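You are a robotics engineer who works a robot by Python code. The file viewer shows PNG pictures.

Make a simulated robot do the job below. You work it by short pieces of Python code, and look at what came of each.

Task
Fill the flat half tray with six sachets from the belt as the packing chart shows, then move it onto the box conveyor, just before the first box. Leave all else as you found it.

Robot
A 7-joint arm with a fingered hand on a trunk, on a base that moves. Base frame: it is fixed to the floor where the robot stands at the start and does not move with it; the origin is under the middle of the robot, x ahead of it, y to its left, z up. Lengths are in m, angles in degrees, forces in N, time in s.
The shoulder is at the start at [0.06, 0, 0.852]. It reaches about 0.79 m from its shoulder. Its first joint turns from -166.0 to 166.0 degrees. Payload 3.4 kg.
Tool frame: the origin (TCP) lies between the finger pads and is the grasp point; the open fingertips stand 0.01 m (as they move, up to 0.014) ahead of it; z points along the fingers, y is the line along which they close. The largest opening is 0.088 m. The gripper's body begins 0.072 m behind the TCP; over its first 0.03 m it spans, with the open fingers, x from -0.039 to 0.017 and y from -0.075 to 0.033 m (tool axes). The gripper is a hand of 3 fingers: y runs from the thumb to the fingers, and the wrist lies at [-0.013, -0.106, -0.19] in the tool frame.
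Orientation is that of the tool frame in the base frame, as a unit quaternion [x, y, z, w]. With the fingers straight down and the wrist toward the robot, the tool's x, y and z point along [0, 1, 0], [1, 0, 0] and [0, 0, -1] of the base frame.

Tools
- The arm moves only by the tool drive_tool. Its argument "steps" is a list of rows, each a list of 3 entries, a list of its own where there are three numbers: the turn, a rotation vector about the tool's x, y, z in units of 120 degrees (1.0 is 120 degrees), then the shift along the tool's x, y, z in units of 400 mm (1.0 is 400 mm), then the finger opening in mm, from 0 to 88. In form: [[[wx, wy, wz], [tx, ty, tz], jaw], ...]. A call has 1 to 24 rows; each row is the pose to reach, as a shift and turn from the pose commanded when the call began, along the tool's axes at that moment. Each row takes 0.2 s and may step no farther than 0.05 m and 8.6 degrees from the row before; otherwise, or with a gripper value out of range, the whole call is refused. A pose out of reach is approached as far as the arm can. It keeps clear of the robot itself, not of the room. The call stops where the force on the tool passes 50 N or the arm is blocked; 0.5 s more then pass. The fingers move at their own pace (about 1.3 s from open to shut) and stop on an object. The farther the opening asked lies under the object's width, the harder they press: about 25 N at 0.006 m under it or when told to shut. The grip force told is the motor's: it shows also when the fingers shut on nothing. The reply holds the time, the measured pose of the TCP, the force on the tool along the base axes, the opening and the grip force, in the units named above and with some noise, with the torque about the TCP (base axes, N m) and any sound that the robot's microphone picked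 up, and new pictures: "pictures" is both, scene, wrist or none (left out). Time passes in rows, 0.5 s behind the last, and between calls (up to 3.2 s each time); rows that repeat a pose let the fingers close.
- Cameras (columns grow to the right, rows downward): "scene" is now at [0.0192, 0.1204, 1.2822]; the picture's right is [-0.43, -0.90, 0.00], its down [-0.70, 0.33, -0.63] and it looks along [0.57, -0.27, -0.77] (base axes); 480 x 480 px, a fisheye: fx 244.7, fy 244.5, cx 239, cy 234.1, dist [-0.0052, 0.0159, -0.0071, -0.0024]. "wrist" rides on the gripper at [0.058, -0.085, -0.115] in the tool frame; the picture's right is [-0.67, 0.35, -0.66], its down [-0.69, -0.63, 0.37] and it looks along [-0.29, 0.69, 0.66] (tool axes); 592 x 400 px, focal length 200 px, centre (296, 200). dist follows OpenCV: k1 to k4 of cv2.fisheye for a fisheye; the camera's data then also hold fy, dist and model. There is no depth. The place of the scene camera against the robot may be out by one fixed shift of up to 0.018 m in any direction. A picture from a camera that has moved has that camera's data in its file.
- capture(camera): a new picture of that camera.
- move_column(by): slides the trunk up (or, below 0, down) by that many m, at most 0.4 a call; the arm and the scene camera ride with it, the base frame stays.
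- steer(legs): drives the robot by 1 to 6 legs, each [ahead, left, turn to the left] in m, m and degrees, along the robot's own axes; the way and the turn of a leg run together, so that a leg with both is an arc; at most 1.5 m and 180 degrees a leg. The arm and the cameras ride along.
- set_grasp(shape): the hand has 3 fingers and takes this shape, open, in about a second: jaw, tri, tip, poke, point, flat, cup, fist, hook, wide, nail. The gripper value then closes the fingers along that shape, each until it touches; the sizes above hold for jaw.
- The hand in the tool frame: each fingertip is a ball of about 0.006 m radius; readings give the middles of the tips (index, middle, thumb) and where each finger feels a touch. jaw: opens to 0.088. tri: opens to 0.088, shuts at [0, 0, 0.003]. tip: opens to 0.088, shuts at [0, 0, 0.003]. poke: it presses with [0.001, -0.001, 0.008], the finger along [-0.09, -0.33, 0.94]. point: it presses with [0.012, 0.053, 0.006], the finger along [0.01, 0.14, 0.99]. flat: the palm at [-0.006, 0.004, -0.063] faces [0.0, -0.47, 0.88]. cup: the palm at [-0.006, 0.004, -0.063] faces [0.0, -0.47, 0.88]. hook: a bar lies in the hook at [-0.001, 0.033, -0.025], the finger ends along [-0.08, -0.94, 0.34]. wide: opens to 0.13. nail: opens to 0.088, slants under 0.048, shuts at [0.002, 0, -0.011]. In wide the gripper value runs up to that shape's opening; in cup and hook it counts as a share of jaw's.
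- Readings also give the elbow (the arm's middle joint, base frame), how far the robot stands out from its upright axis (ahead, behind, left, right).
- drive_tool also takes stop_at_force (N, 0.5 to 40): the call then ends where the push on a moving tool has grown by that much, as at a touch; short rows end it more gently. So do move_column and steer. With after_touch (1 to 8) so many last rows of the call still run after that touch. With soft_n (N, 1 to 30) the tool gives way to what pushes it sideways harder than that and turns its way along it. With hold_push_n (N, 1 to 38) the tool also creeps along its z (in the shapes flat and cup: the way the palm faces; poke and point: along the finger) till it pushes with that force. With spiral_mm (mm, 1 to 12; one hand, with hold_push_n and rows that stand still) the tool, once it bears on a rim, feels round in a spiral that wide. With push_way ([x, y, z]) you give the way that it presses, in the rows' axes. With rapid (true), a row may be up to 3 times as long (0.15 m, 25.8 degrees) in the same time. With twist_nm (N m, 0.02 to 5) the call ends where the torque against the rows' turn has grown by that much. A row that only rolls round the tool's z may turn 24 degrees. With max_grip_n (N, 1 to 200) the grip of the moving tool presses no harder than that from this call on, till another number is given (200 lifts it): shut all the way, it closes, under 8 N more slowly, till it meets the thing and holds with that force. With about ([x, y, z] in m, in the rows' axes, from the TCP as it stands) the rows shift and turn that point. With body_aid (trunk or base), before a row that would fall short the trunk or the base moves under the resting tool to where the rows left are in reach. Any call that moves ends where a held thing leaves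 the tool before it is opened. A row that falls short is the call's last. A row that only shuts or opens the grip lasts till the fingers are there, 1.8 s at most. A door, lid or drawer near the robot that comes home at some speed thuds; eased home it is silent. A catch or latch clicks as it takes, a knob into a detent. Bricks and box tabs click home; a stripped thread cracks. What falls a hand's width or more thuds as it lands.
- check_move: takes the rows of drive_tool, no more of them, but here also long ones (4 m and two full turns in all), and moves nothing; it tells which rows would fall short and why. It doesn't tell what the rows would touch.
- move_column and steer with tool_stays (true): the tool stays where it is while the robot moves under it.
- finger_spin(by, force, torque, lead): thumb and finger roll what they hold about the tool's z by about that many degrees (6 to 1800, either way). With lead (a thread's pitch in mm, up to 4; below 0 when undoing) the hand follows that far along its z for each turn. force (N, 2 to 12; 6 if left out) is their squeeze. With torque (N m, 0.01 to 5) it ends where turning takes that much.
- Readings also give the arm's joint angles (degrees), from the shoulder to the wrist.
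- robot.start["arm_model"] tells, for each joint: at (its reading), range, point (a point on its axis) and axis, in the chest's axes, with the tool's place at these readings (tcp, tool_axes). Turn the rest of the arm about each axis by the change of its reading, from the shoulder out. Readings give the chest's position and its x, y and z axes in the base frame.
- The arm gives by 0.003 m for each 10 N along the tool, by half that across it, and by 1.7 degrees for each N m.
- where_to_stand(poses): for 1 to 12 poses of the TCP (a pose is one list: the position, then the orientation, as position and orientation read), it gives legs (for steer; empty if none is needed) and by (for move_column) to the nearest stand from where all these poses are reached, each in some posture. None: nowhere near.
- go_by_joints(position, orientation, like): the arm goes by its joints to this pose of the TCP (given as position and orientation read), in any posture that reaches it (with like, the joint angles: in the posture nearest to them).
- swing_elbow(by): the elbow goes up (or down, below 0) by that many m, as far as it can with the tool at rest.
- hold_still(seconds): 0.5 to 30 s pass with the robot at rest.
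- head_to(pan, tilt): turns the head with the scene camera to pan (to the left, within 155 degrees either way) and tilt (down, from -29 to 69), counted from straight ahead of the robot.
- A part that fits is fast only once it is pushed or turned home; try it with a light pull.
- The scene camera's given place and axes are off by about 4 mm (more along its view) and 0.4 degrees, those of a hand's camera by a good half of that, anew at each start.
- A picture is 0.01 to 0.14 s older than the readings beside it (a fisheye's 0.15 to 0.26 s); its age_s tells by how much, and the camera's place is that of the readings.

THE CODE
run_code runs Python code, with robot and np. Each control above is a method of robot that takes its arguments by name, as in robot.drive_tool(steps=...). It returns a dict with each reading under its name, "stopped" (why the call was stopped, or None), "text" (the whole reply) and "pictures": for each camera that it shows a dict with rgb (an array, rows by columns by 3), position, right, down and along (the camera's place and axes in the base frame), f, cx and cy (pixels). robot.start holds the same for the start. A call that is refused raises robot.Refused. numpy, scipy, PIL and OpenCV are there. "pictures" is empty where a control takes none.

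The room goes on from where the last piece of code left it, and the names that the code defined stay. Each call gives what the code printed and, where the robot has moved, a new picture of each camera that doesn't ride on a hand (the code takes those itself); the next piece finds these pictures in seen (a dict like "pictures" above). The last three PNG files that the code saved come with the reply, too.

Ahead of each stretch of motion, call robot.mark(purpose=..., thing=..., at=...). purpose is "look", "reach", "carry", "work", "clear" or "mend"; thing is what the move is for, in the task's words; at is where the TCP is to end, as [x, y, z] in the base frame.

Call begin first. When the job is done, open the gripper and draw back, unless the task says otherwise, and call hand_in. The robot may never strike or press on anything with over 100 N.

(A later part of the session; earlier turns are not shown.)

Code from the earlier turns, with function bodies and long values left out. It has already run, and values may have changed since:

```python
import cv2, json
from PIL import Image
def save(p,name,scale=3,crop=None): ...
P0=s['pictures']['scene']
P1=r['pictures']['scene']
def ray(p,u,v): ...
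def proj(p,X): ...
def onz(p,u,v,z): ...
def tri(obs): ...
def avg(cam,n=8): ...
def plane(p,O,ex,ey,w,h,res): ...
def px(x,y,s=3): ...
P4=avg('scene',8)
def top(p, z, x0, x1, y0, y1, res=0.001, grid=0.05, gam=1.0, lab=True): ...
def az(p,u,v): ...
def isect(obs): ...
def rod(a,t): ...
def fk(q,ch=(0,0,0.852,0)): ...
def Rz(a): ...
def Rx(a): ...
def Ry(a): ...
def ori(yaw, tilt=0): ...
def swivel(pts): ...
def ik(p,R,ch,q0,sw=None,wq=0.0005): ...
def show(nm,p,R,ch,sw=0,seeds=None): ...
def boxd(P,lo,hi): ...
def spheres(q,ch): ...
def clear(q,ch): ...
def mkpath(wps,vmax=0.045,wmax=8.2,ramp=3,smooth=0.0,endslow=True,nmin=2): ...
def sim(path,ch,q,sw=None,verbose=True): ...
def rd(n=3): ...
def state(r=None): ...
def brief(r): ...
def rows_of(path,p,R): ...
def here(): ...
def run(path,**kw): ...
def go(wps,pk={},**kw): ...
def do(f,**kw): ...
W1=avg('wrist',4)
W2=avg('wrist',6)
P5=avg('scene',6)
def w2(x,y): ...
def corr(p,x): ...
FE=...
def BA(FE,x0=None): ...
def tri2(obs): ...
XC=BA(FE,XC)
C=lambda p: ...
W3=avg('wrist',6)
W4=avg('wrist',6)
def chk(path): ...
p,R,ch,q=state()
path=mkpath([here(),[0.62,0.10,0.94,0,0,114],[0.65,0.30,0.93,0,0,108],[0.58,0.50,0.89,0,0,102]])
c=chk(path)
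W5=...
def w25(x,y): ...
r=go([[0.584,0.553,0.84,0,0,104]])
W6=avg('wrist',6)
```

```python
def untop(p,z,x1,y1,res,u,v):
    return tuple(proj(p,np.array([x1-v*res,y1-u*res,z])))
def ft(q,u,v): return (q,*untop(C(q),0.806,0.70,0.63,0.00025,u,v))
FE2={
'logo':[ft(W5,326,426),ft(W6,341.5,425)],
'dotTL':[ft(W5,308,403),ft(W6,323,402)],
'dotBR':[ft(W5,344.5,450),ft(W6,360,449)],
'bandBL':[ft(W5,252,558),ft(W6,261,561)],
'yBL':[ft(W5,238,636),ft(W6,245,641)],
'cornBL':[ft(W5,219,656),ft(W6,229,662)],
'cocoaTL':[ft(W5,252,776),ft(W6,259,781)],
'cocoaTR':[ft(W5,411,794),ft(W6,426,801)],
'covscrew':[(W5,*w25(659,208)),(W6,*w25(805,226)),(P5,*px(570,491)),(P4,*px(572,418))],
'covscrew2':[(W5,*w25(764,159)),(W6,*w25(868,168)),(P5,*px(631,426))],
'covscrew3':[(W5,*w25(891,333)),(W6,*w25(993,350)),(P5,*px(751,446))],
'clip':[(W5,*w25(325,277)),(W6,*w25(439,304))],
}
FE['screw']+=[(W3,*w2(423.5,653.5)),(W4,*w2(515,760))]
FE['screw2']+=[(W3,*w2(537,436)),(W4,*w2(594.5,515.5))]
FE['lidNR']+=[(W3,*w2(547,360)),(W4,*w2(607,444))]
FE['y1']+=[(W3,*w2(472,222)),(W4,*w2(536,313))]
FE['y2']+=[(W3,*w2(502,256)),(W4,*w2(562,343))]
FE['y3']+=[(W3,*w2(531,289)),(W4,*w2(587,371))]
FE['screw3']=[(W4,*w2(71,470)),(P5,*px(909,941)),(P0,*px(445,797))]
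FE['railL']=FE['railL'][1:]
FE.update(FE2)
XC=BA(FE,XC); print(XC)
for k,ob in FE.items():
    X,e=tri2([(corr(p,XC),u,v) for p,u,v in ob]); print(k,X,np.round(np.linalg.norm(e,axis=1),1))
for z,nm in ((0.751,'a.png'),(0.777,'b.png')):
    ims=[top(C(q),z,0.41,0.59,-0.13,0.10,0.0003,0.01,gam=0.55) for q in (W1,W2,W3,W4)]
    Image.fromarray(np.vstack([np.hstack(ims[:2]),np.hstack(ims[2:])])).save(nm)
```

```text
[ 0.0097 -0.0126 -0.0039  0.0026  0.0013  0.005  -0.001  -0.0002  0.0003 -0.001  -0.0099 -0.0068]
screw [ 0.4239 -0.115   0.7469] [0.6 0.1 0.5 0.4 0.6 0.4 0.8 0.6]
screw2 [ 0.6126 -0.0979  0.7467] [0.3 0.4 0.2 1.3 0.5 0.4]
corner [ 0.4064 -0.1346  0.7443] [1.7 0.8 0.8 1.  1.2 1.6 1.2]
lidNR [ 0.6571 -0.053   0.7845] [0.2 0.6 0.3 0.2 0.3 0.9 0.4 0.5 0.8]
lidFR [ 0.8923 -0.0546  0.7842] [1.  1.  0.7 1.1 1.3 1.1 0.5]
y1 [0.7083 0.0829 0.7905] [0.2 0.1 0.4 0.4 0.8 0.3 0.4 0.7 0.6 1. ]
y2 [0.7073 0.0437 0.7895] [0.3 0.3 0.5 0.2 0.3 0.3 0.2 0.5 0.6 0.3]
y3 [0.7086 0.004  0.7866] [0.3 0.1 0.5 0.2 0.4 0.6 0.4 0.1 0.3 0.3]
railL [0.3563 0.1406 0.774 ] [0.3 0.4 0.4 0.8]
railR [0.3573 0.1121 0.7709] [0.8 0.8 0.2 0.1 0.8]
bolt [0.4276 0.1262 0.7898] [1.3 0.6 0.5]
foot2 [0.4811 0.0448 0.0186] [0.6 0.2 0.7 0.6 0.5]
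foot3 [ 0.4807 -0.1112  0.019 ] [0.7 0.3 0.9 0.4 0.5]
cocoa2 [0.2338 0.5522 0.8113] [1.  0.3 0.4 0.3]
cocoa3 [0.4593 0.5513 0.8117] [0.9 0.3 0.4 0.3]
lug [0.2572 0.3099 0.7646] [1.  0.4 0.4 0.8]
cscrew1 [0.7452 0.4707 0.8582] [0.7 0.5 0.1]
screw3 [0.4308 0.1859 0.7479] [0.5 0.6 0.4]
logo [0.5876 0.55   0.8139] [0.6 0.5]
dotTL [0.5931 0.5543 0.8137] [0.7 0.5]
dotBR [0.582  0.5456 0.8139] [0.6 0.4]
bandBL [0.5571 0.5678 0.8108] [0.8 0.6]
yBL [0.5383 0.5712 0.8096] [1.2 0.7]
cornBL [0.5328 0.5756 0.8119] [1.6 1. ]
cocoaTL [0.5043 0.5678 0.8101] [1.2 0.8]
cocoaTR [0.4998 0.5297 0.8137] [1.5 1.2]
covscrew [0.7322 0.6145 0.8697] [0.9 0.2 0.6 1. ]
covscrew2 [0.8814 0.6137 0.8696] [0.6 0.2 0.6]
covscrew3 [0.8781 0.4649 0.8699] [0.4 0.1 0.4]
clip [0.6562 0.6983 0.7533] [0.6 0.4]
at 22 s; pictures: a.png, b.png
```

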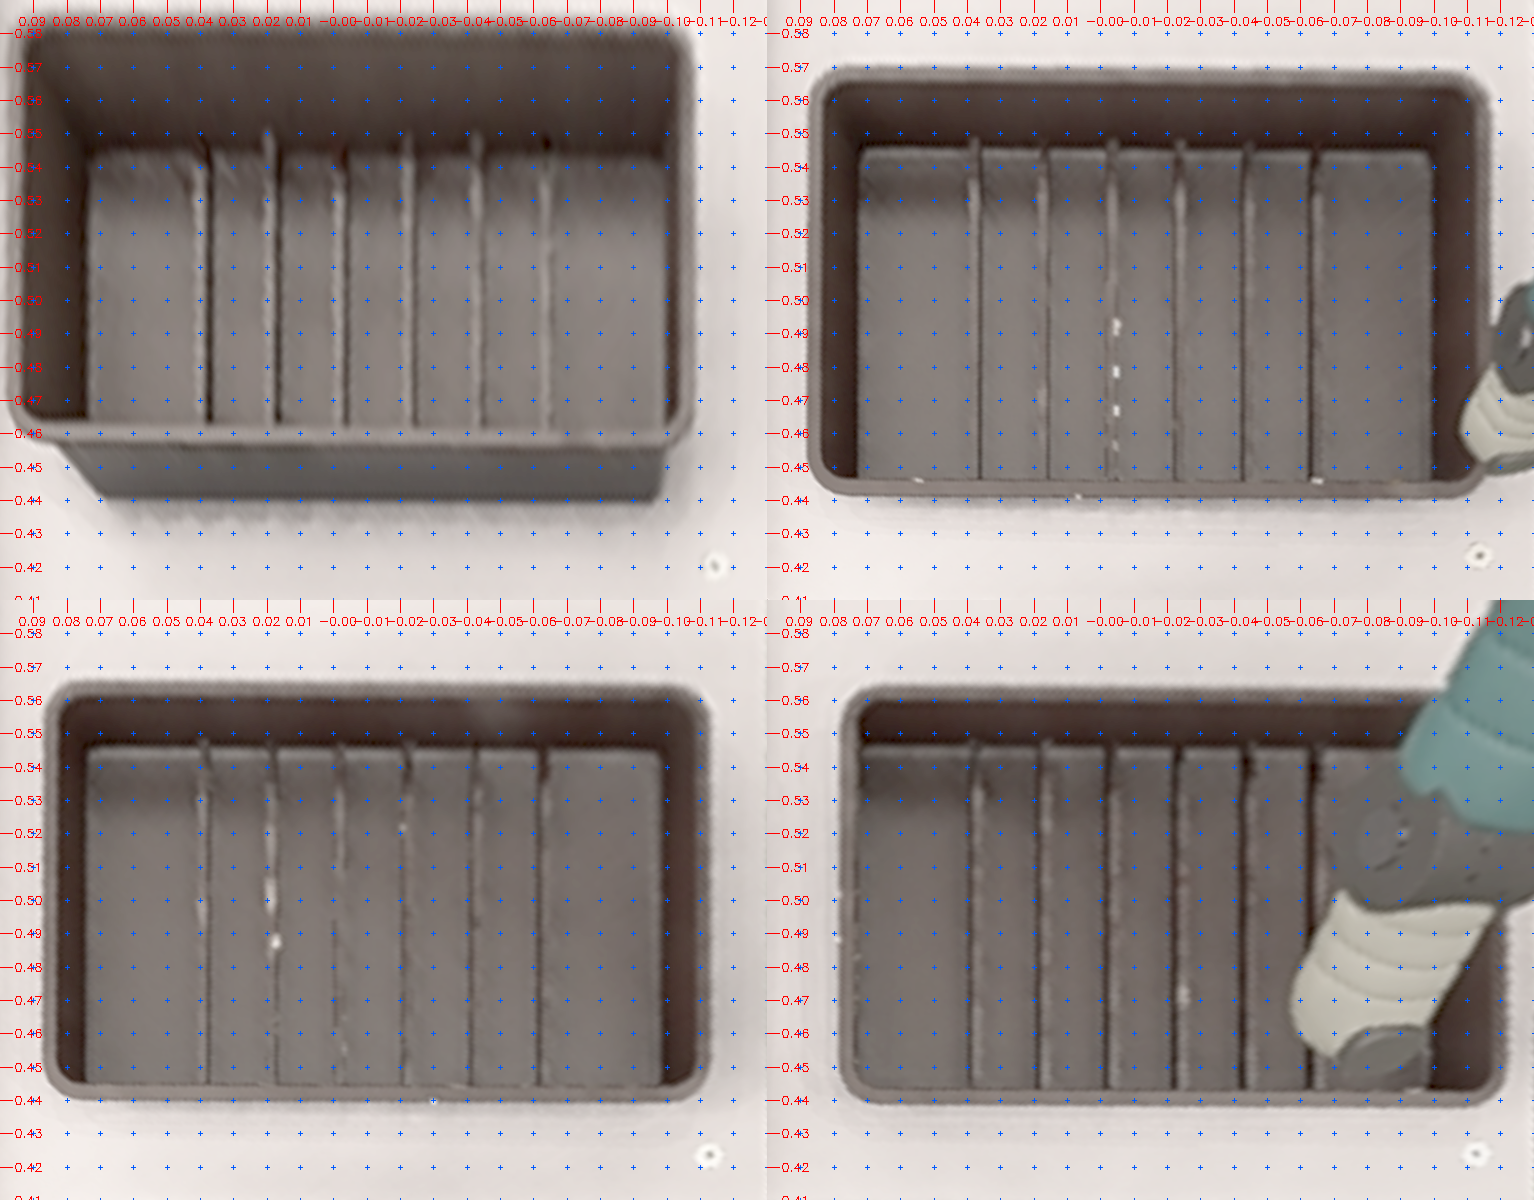

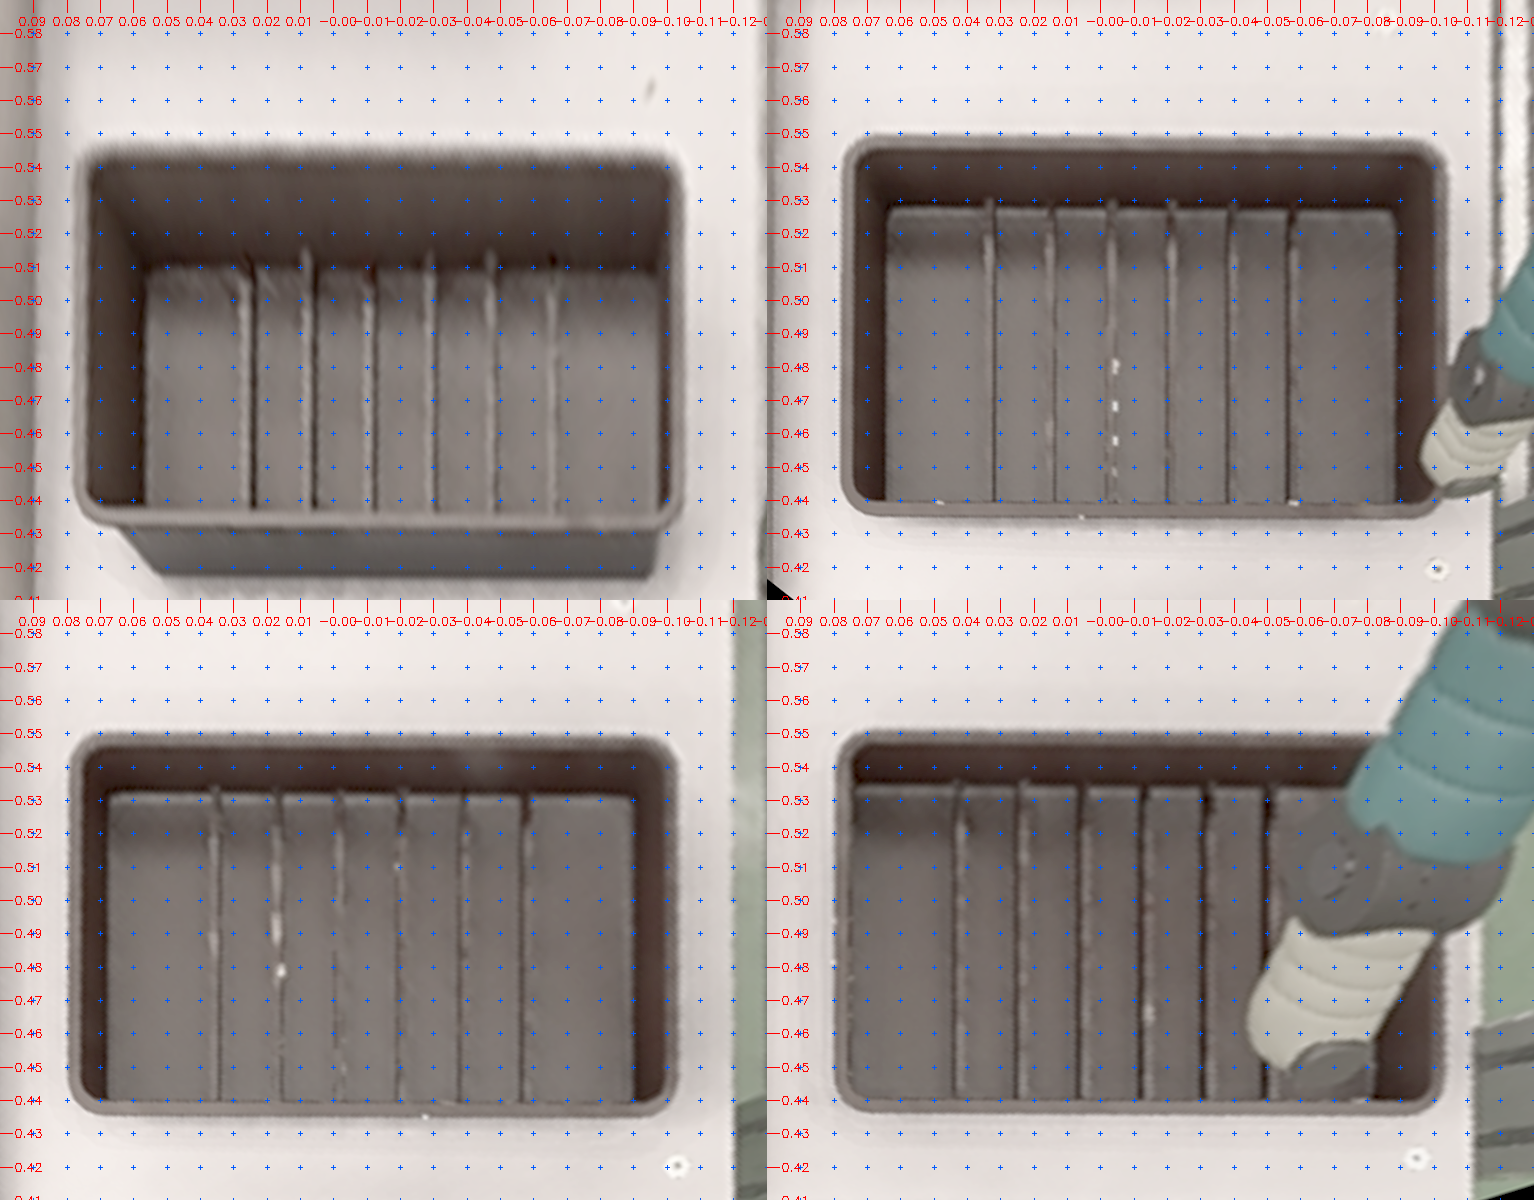

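```python
SL,SW=0.095,0.075
def outline(im,x1,y1,res,c,yaw,col=(0,200,0),L=None,Wd=None):
    L=L or SL; Wd=Wd or SW
    R=Rz(yaw)[:2,:2]
    pts=np.array([[L/2,Wd/2],[L/2,-Wd/2],[-L/2,-Wd/2],[-L/2,Wd/2]])@R.T+c
    uv=np.stack([(y1-pts[:,1])/res,(x1-pts[:,0])/res],1)
    cv2.polylines(im,[np.round(uv*16).astype(np.int32)],True,col,1,cv2.LINE_AA,4); return im
def view(ps,c,yaw,z=0.8095,name='a.png',gam=2,h=0.08,w=0.065,res=0.0002):
    ims=[]
    for q in ps:
        im=top(C(q),z,c[0]-h,c[0]+h,c[1]-w,c[1]+w,res,0.01,gam=gam)
        ims.append(outline(im,c[0]+h,c[1]+w,res,np.array(c),yaw))
    Image.fromarray(np.hstack(ims)).save(name)
view([W5,W6],(0.5795,0.5385),-2)
```

```text
at 22 s; pictures: a.png
```

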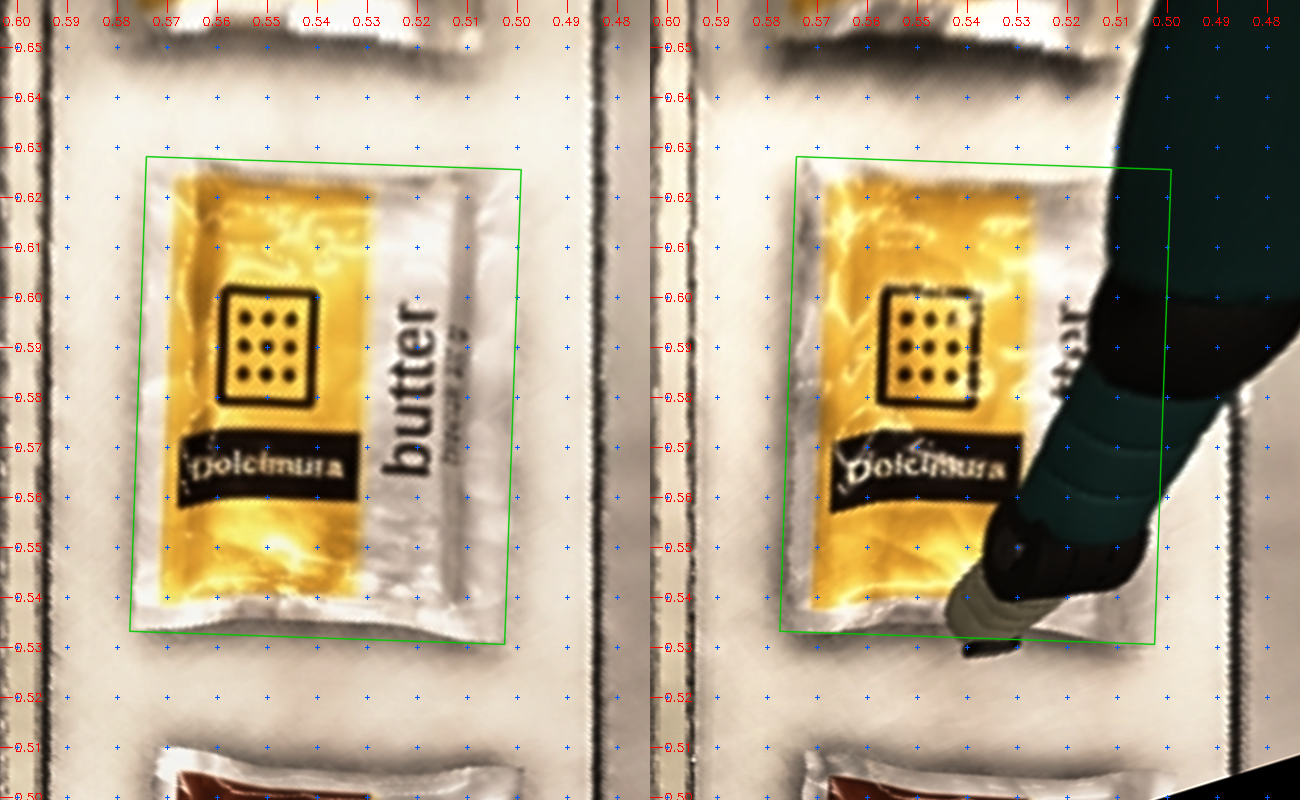

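```python
h=here()
path=[]
for t in np.linspace(0,1,5)[1:]:
    s_=min(1,t*1.6)
    path.append([h[0]+(0.581-h[0])*s_,h[1]+(0.5545-h[1])*s_,h[2]+(0.8185-h[2])*t,-2*s_,0,104])
for z in np.arange(0.817,0.800,-0.0015): path.append([0.581,0.5545,z,-2,0,104])
r=run(np.array(path),stop_at_force=2.0); print(r['text'])
W7=avg('wrist',4); save(W7,'a.png',5,(180,140,400,370))
```

```text
t 24.0 pos [0.5822, 0.5545, 0.8157] q [0.718, 0.696, 0.0, 0.005] F [-1.0, -1.3, 0.3] w 0.1051 gf 0.2 stopped stopped in row 10: the force on the tool changed by as much as was asked; the commanded pose now lies on the row's line, as far along as the tool got
   joints [-42.5, 57.2, 39.0, 53.8, -70.9, 72.0, 85.8] elbow [0.3731, 0.2547, 1.0406] chest [0.1524, 0.0817, 0.9224] base [0.1509, 0.0818, -0.3]
   >> touch: [-, [-0.0083, 0.0616, 0.0027], -]
   >> joints allow a turn about the tool's z of: [10.0, -110.0]
   >> stopped in row 10: the force on the tool changed by as much as was asked; the commanded pose now lies on the row's line, as far along as the tool got
time_s: 24.0
position: [0.5822, 0.5545, 0.8157]
orientation: [0.718, 0.696, 0.0, 0.005]
ft_force: [-1.0, -1.3, 0.3]
ft_torque: [-0.02, -0.01, 0.04]
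gripper_width: 0.1051
grasp_force: 0.2
shape: wide
fingertips: [[0.0055, 0.0577, -0.0026], [-0.0093, 0.0577, -0.0007], [-0.0001, -0.0586, -0.0026]]
touch: [-, [-0.0083, 0.0616, 0.0027], -]
joint angles: [-42.5, 57.2, 39.0, 53.8, -70.9, 72.0, 85.8]
elbow: [0.3731, 0.2547, 1.0406]
joints allow a turn about the tool's z of: [10.0, -110.0]
trunk travel left (down, up): [-0.395, 0.195]
robot x, y, heading: [0.1509, 0.0818, -0.3]
stands out: [0.499, 0.273, 0.557, 0.27]
chest position: [0.1524, 0.0817, 0.9224]
chest axes: [[1.0, -0.0015, 0.0003], [0.0015, 1.0, -0.0014], [-0.0003, 0.0014, 1.0]]
head pan, tilt: [20.0, 49.9]
stopped in row 10: the force on the tool changed by as much as was asked; the commanded pose now lies on the row's line, as far along as the tool got
at 24 s; pictures: scene, a.png
```

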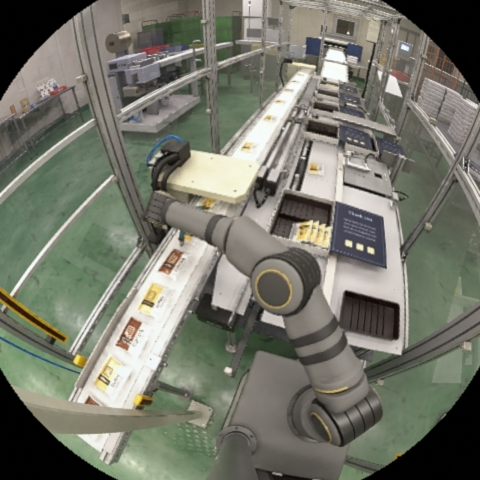

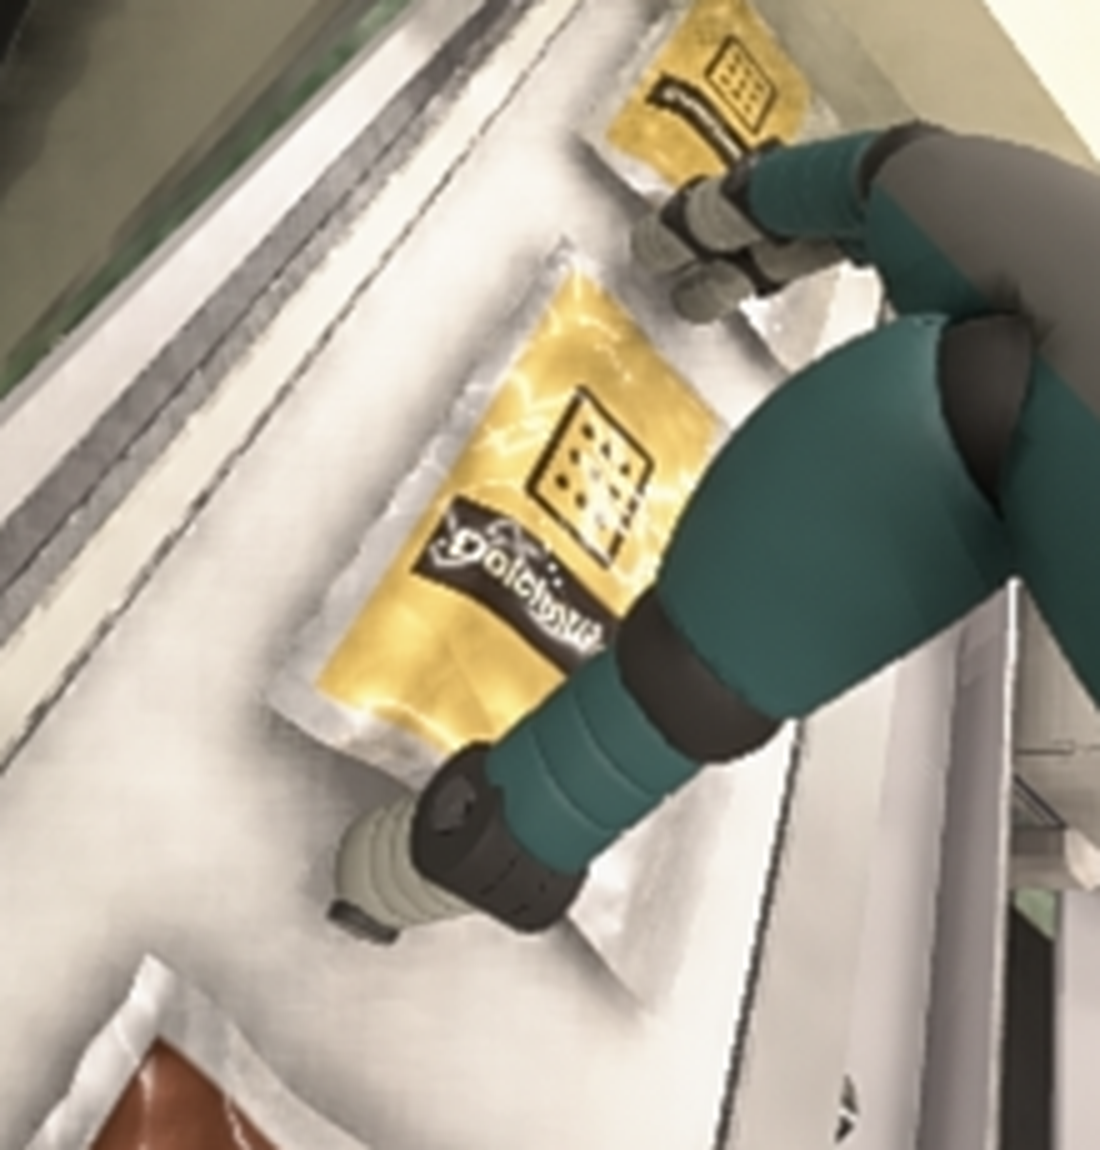

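```python
p,R,ch,q=state()
tips=np.array(r['fingertips'])@R.T+p; print(tips, R@[-0.0083,0.0616,0.0027]+p)
def overlay(W,pts,rad=0.006,crop=(180,140,400,370),sc=6,name='a.png',cams=None):
    x0,y0,x1,y1=crop
    im=np.array(Image.fromarray(W['rgb'][y0:y1,x0:x1]).resize(((x1-x0)*sc,(y1-y0)*sc),Image.LANCZOS))
    for cam,col in ((W,(255,0,0)),(C(W),(0,200,0))):
        for X in pts:
            uv=proj(cam,X); d=(X-cam['position'])@cam['along']
            cv2.circle(im,(int((uv[0]-x0+.5)*sc),int((uv[1]-y0+.5)*sc)),max(2,int(rad/d*cam['f']*sc)),col,1,cv2.LINE_AA)
    Image.fromarray(im).save(name)
overlay(W7,tips)
view([W5,W6,W7],(0.5795,0.5385),-2,z=0.816,name='b.png',h=0.09,res=0.00025)
view([W5,W6,W7],(0.5795,0.5385),-2,z=0.8095,name='c.png',h=0.09,res=0.00025)
```

```text
[[0.64   0.5582 0.8187]
 [0.6396 0.5434 0.8169]
 [0.5236 0.5562 0.8179]] [0.6435 0.5443 0.8135]
at 24 s; pictures: a.png, b.png, c.png
```

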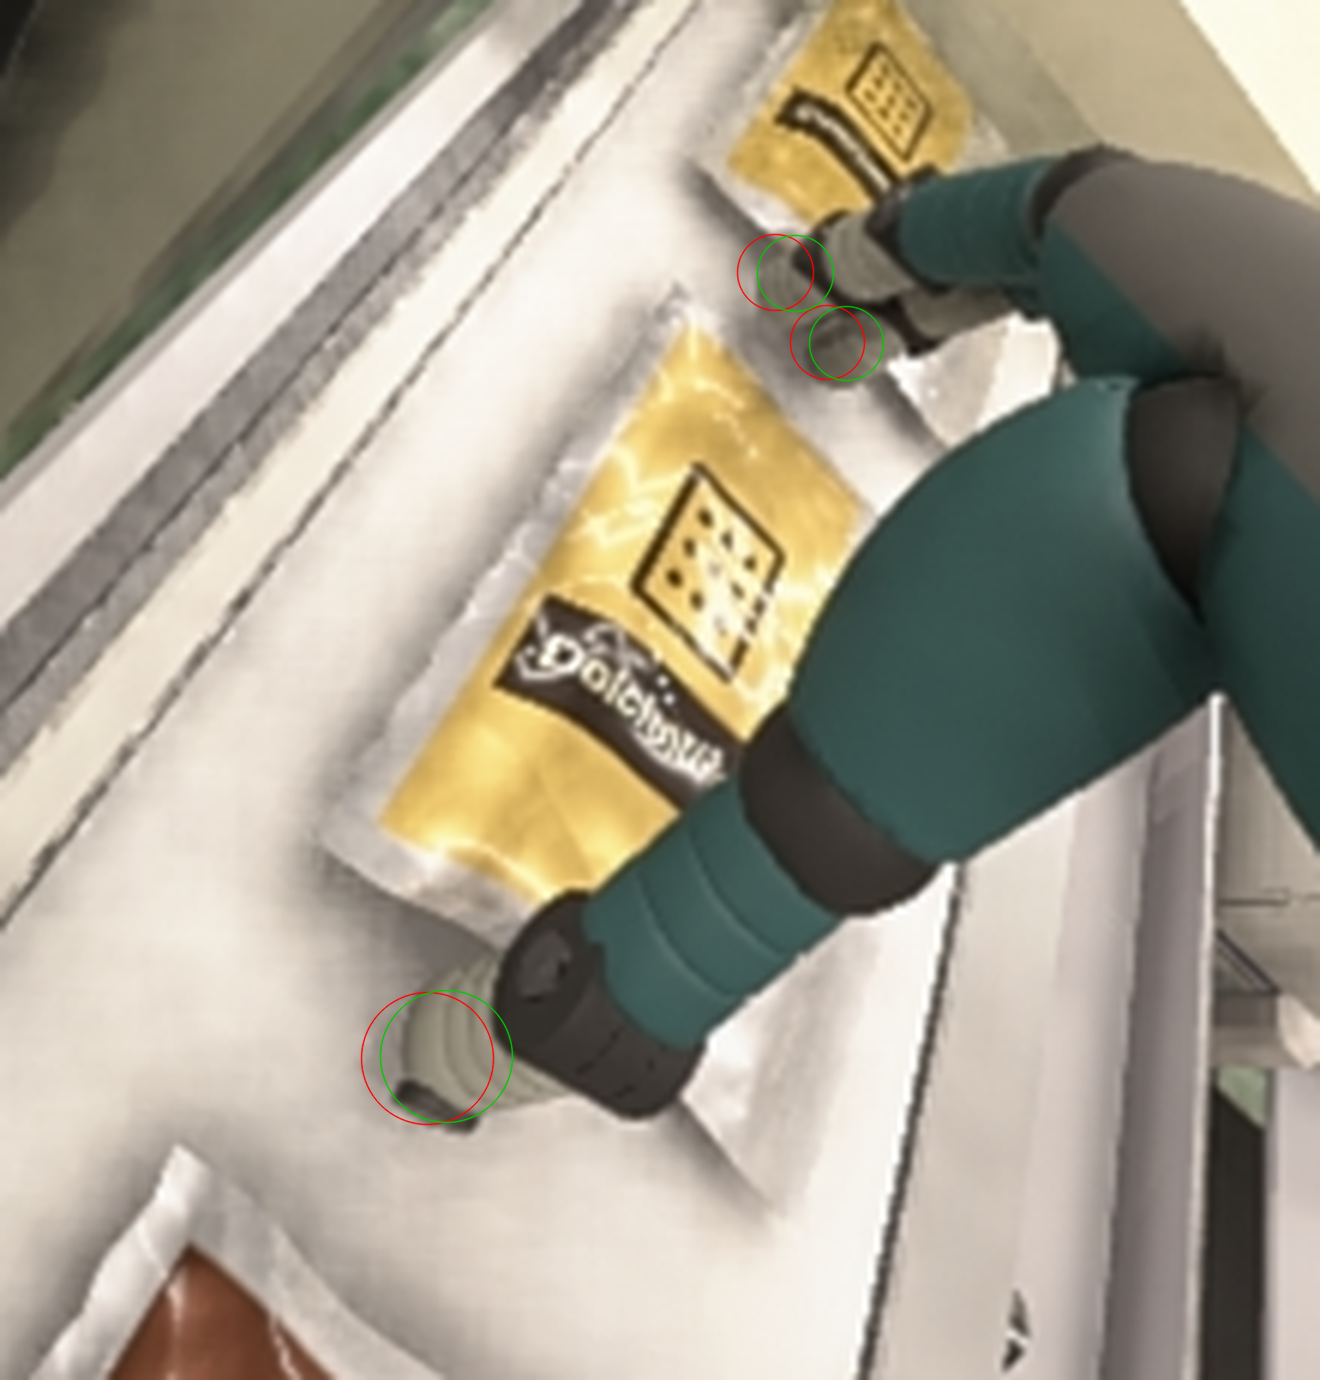

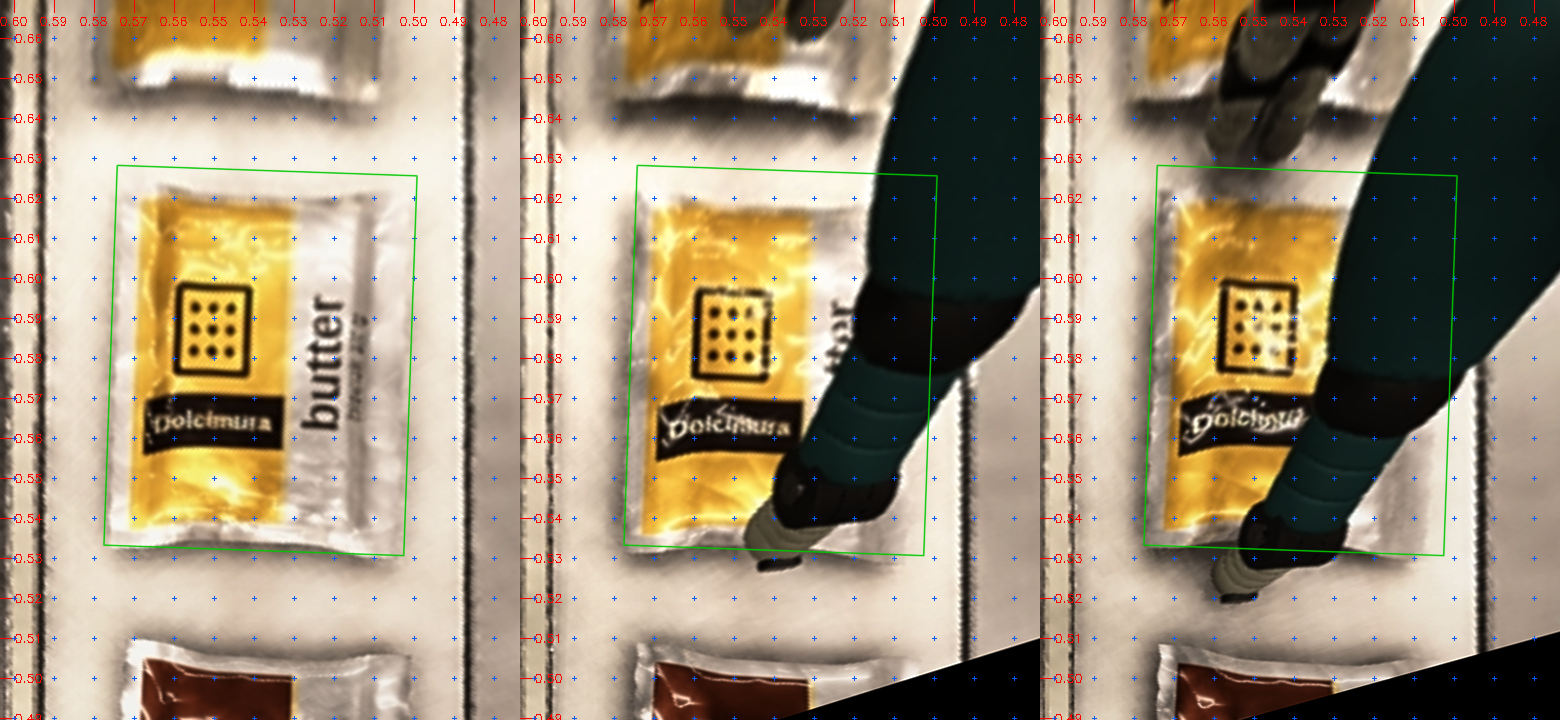

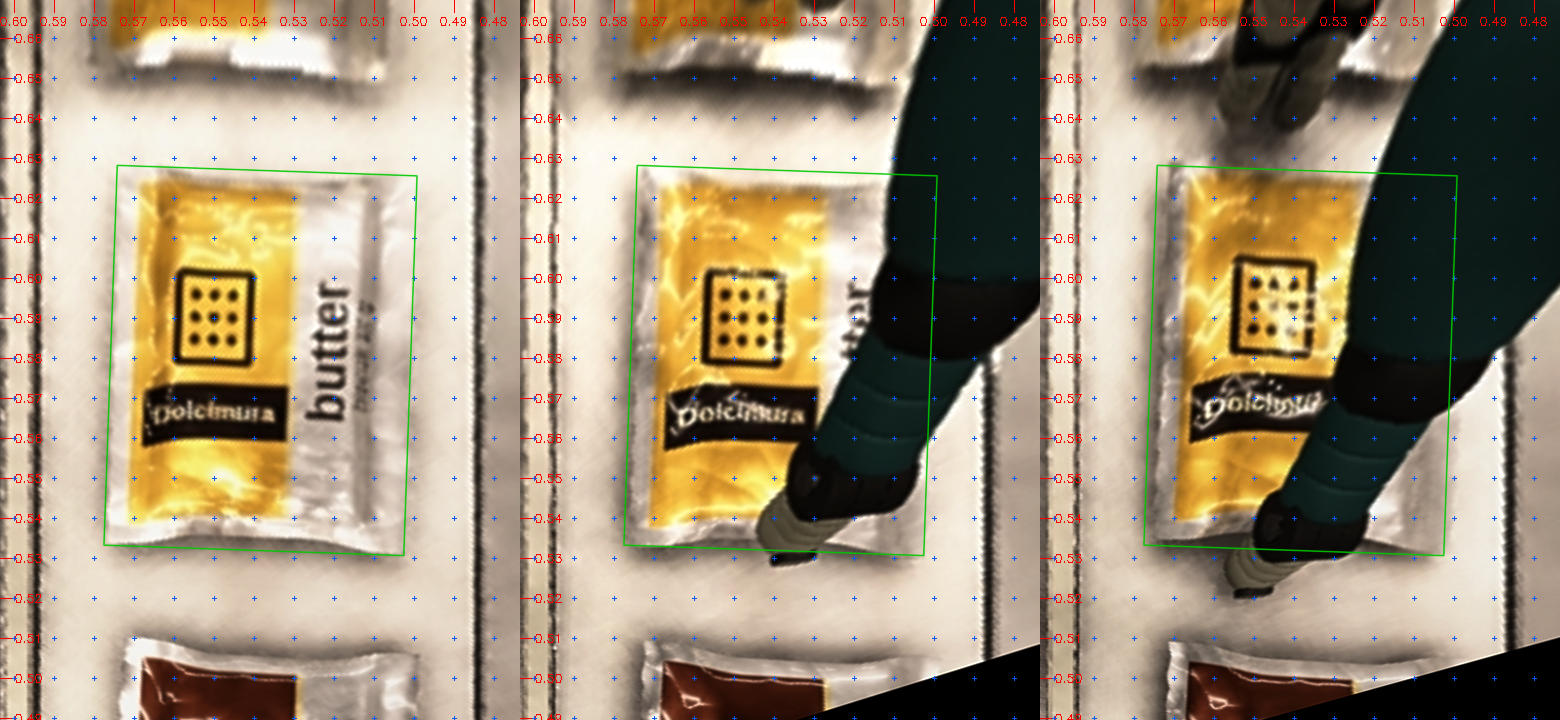

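```python
path=[[0.580,0.5545,0.8162,-2,0,100.5],[0.578,0.5545,0.816,-2,0,100.5]]
for z in np.arange(0.815,0.804,-0.001): path.append([0.578,0.5545,z,-2,0,100.5])
r=run(np.array(path),stop_at_force=2.0); print(r['fingertips'],r.get('touch'))
W8=avg('wrist',4); p,R,ch,q=state(); tips=np.array(r['fingertips'])@R.T+p; print(tips)
overlay(W8,tips,sc=5)
```

```text
t 25.2 pos [0.579, 0.5555, 0.8152] q [0.72, 0.694, 0.003, 0.0] F [-0.7, -0.3, 2.8] w 0.098 gf 7.9 stopped stopped in row 3: the force on the tool changed by as much as was asked; the commanded pose now lies on the row's line, as far along as the tool got
   joints [-42.4, 56.5, 39.1, 54.8, -70.7, 71.7, 86.5] elbow [0.3669, 0.2513, 1.0457] chest [0.1522, 0.0816, 0.9225] base [0.151, 0.0818, -0.3]
   >> touch: [[0.0047, 0.0473, 0.002], [-0.009, 0.0541, 0.007], [0.0004, -0.0442, -0.0004]]
   >> joints allow a turn about the tool's z of: [20.0, -110.0]
   >> stopped in row 3: the force on the tool changed by as much as was asked; the commanded pose now lies on the row's line, as far along as the tool got
[[0.0051, 0.0515, 0.0013], [-0.0085, 0.0515, 0.0005], [-0.0004, -0.0479, 0.0006]] [[0.0047, 0.0473, 0.002], [-0.009, 0.0541, 0.007], [0.0004, -0.0442, -0.0004]]
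[[0.6307 0.5587 0.8141]
 [0.6302 0.5451 0.8149]
 [0.5311 0.5569 0.8144]]
at 25 s; pictures: scene, a.png
```

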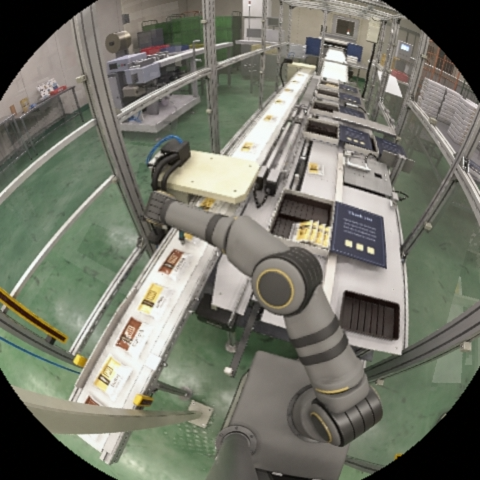

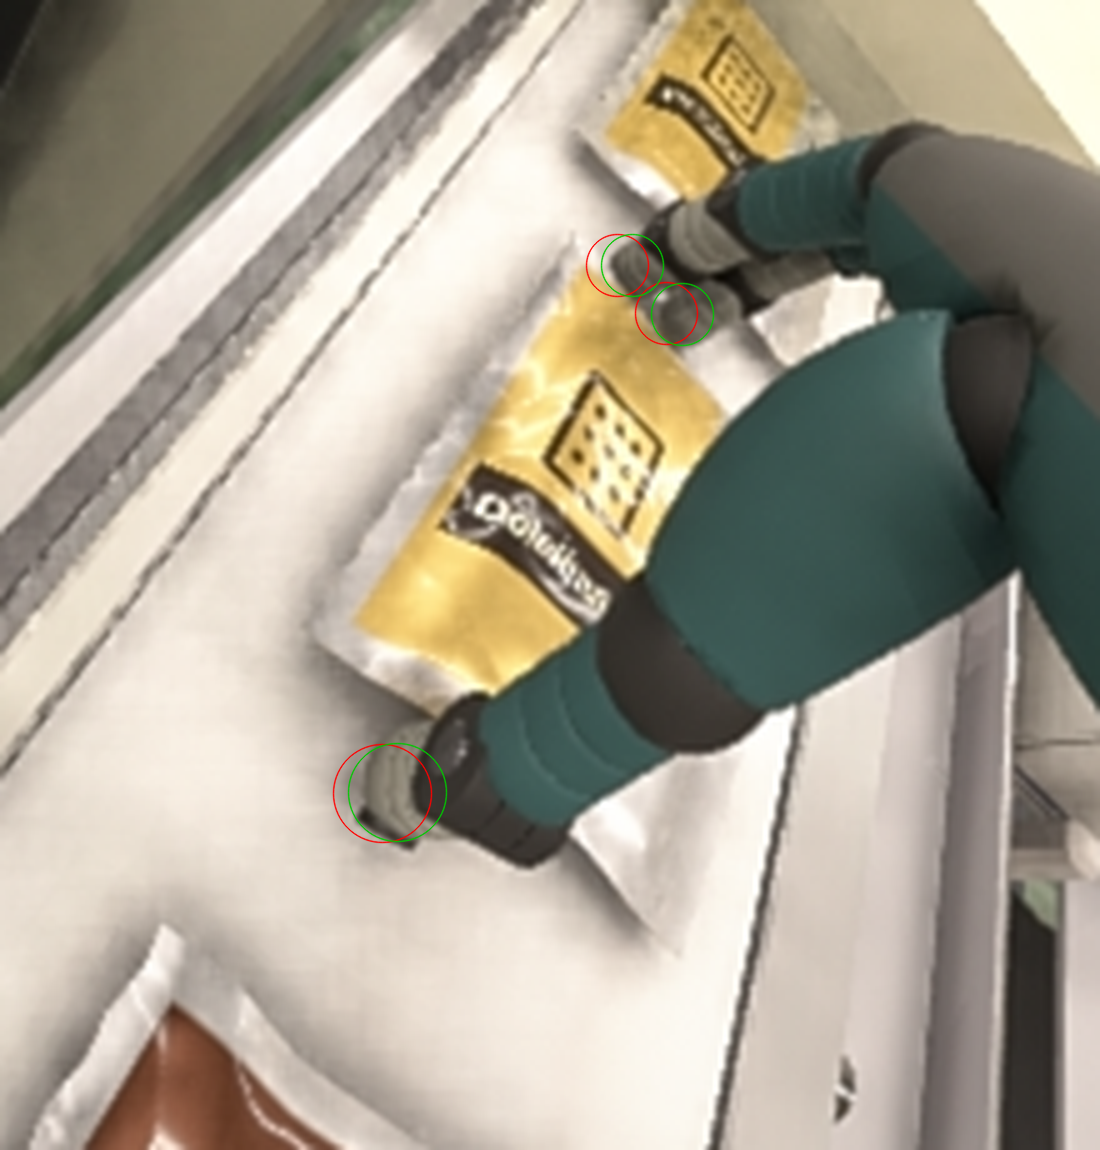

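```python
robot.mark(purpose='carry',thing='butter sachet to place 1 in the tray',at=[0.4935,-0.098,0.795])
h=here()
path=[[h[0],h[1],h[2]+dz,-2,0,80] for dz in (0.001,0.006,0.018,0.034,0.045)]
r=run(np.array(path),max_grip_n=8); print(r['fingertips'],r.get('touch'))
W9=avg('wrist',6); p,R,ch,q=state(); tips=np.array(r['fingertips'])@R.T+p
overlay(W9,tips,sc=5)
```

```text
t 26.7 pos [0.579, 0.5534, 0.8399] q [0.718, 0.696, -0.003, -0.004] F [-0.3, -0.1, -1.0] w 0.0804 gf 7.8 stopped stopped in row 5: the held thing left the tool; the commanded pose is now the measured one
   joints [-42.8, 55.2, 39.3, 51.8, -68.2, 74.2, 82.9] elbow [0.367, 0.2482, 1.051] chest [0.1525, 0.0818, 0.9224] base [0.1509, 0.0818, -0.3]
   >> joints allow a turn about the tool's z of: [10.0, -110.0]
   >> stopped in row 5: the held thing left the tool; the commanded pose is now the measured one
[[0.0053, 0.0427, 0.0045], [-0.0087, 0.0455, 0.003], [0.0005, -0.0429, 0.0024]] None
at 27 s; pictures: scene, a.png
```

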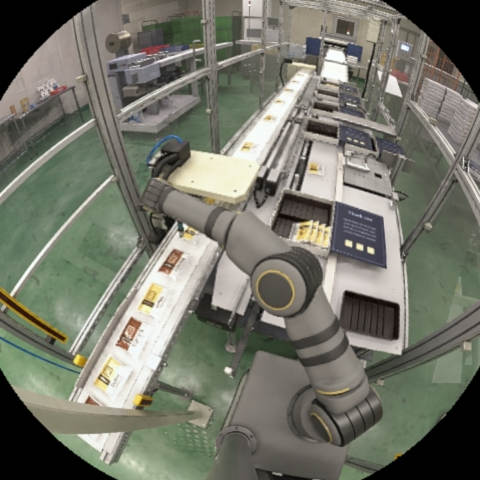

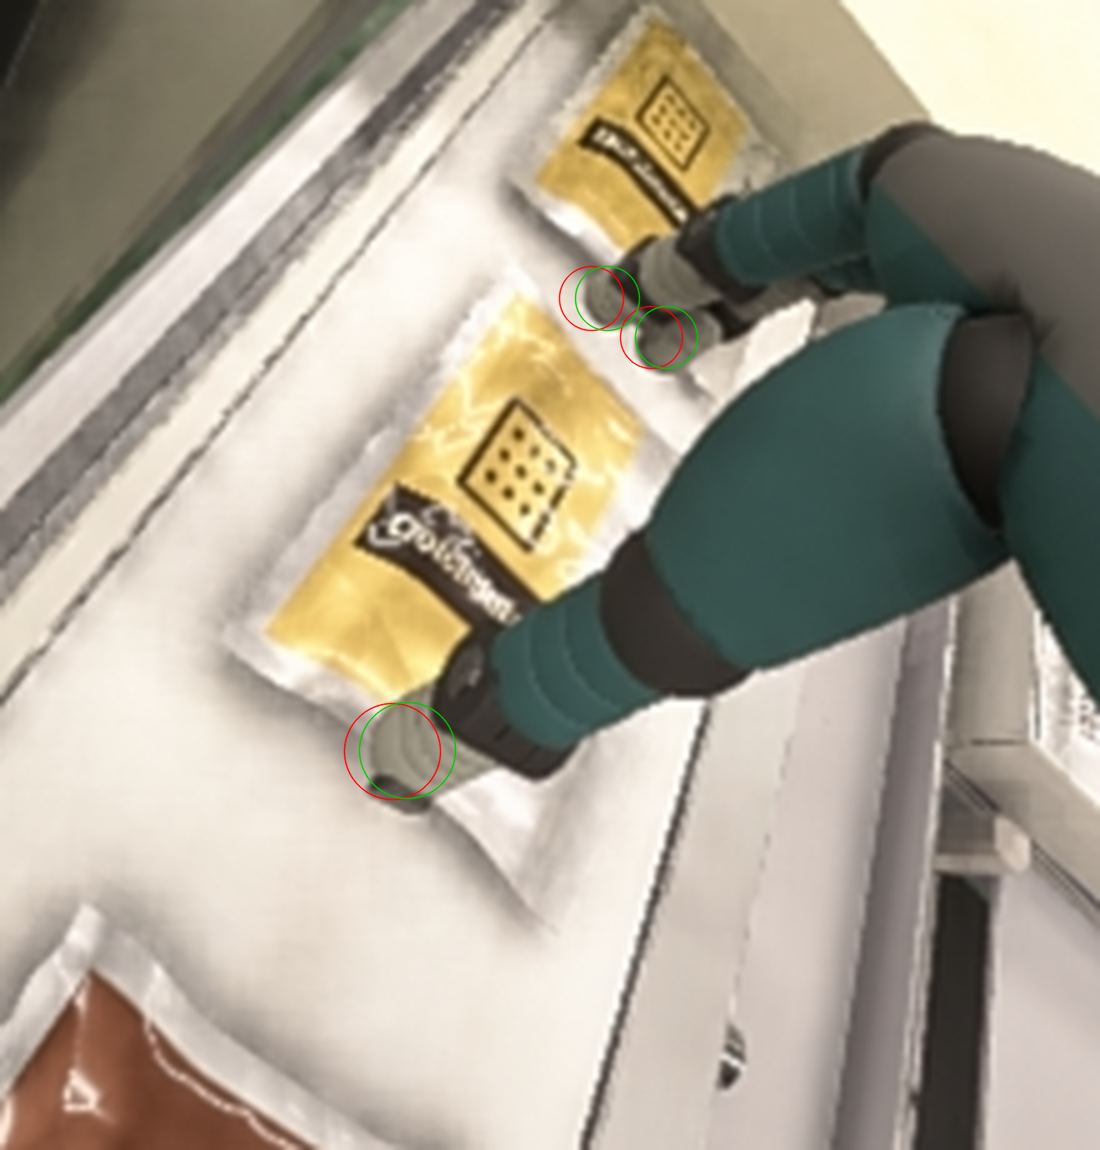

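```python
view([W6,W7,W8,W9],(0.5795,0.5385),-2,z=0.8135,name='a.png',h=0.08,w=0.06,res=0.00028)
# height from pairs by matching the yellow/black print between views
def hmatch(A,B,c,zs,hw=(0.02,0.012)):
    out=[]
    for z in zs:
        a=top(C(A),z,c[0]-hw[0],c[0]+hw[0],c[1]-hw[1],c[1]+hw[1],0.0002,0)[...,1].astype(np.float32)
        b=top(C(B),z,c[0]-hw[0]-.006,c[0]+hw[0]+.006,c[1]-hw[1]-.006,c[1]+hw[1]+.006,0.0002,0)[...,1].astype(np.float32)
        m=cv2.matchTemplate(b,a,cv2.TM_CCOEFF_NORMED); _,mx,_,loc=cv2.minMaxLoc(m)
        out.append((z,round(mx,2),round(-(loc[1]-30)*0.2,1),round(-(loc[0]-30)*0.2,1)))
    print(out)
for B in (W6,W7): hmatch(W5,B,(0.58,0.555),[0.810,0.815,0.820,0.825])
for B in (W6,W7,W8,W9): hmatch(W5,B,(0.685,0.562),[0.810,0.815,0.820,0.825])
save(W4,'b.png',12,(175,70,265,145))
save(W2,'c.png',12,(155,0,255,60))
```

```text
[(0.81, 0.91, -0.2, -2.0), (0.815, 0.91, -1.0, 0.0), (0.82, 0.89, -1.8, 1.8), (0.825, 0.88, -2.4, 3.8)]
[(0.81, 0.83, 2.2, -4.2), (0.815, 0.82, 0.8, -1.6), (0.82, 0.79, -0.8, 1.0), (0.825, 0.74, -2.2, 3.6)]
[(0.81, 0.91, 0.2, -1.2), (0.815, 0.9, -1.6, 0.4), (0.82, 0.9, -3.4, 2.2), (0.825, 0.91, -5.2, 4.0)]
[(0.81, 0.81, 3.4, -2.6), (0.815, 0.85, 0.0, -0.6), (0.82, 0.87, -3.4, 1.8), (0.825, 0.8, -6.0, 4.0)]
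[(0.81, 0.88, 2.4, -1.6), (0.815, 0.88, -0.8, 0.6), (0.82, 0.88, -4.0, 2.8), (0.825, 0.68, -6.0, 5.0)]
[(0.81, 0.91, 1.6, -2.0), (0.815, 0.89, -0.2, -0.4), (0.82, 0.89, -1.8, 1.4), (0.825, 0.89, -3.6, 3.4)]
at 27 s; pictures: a.png, b.png, c.png
```

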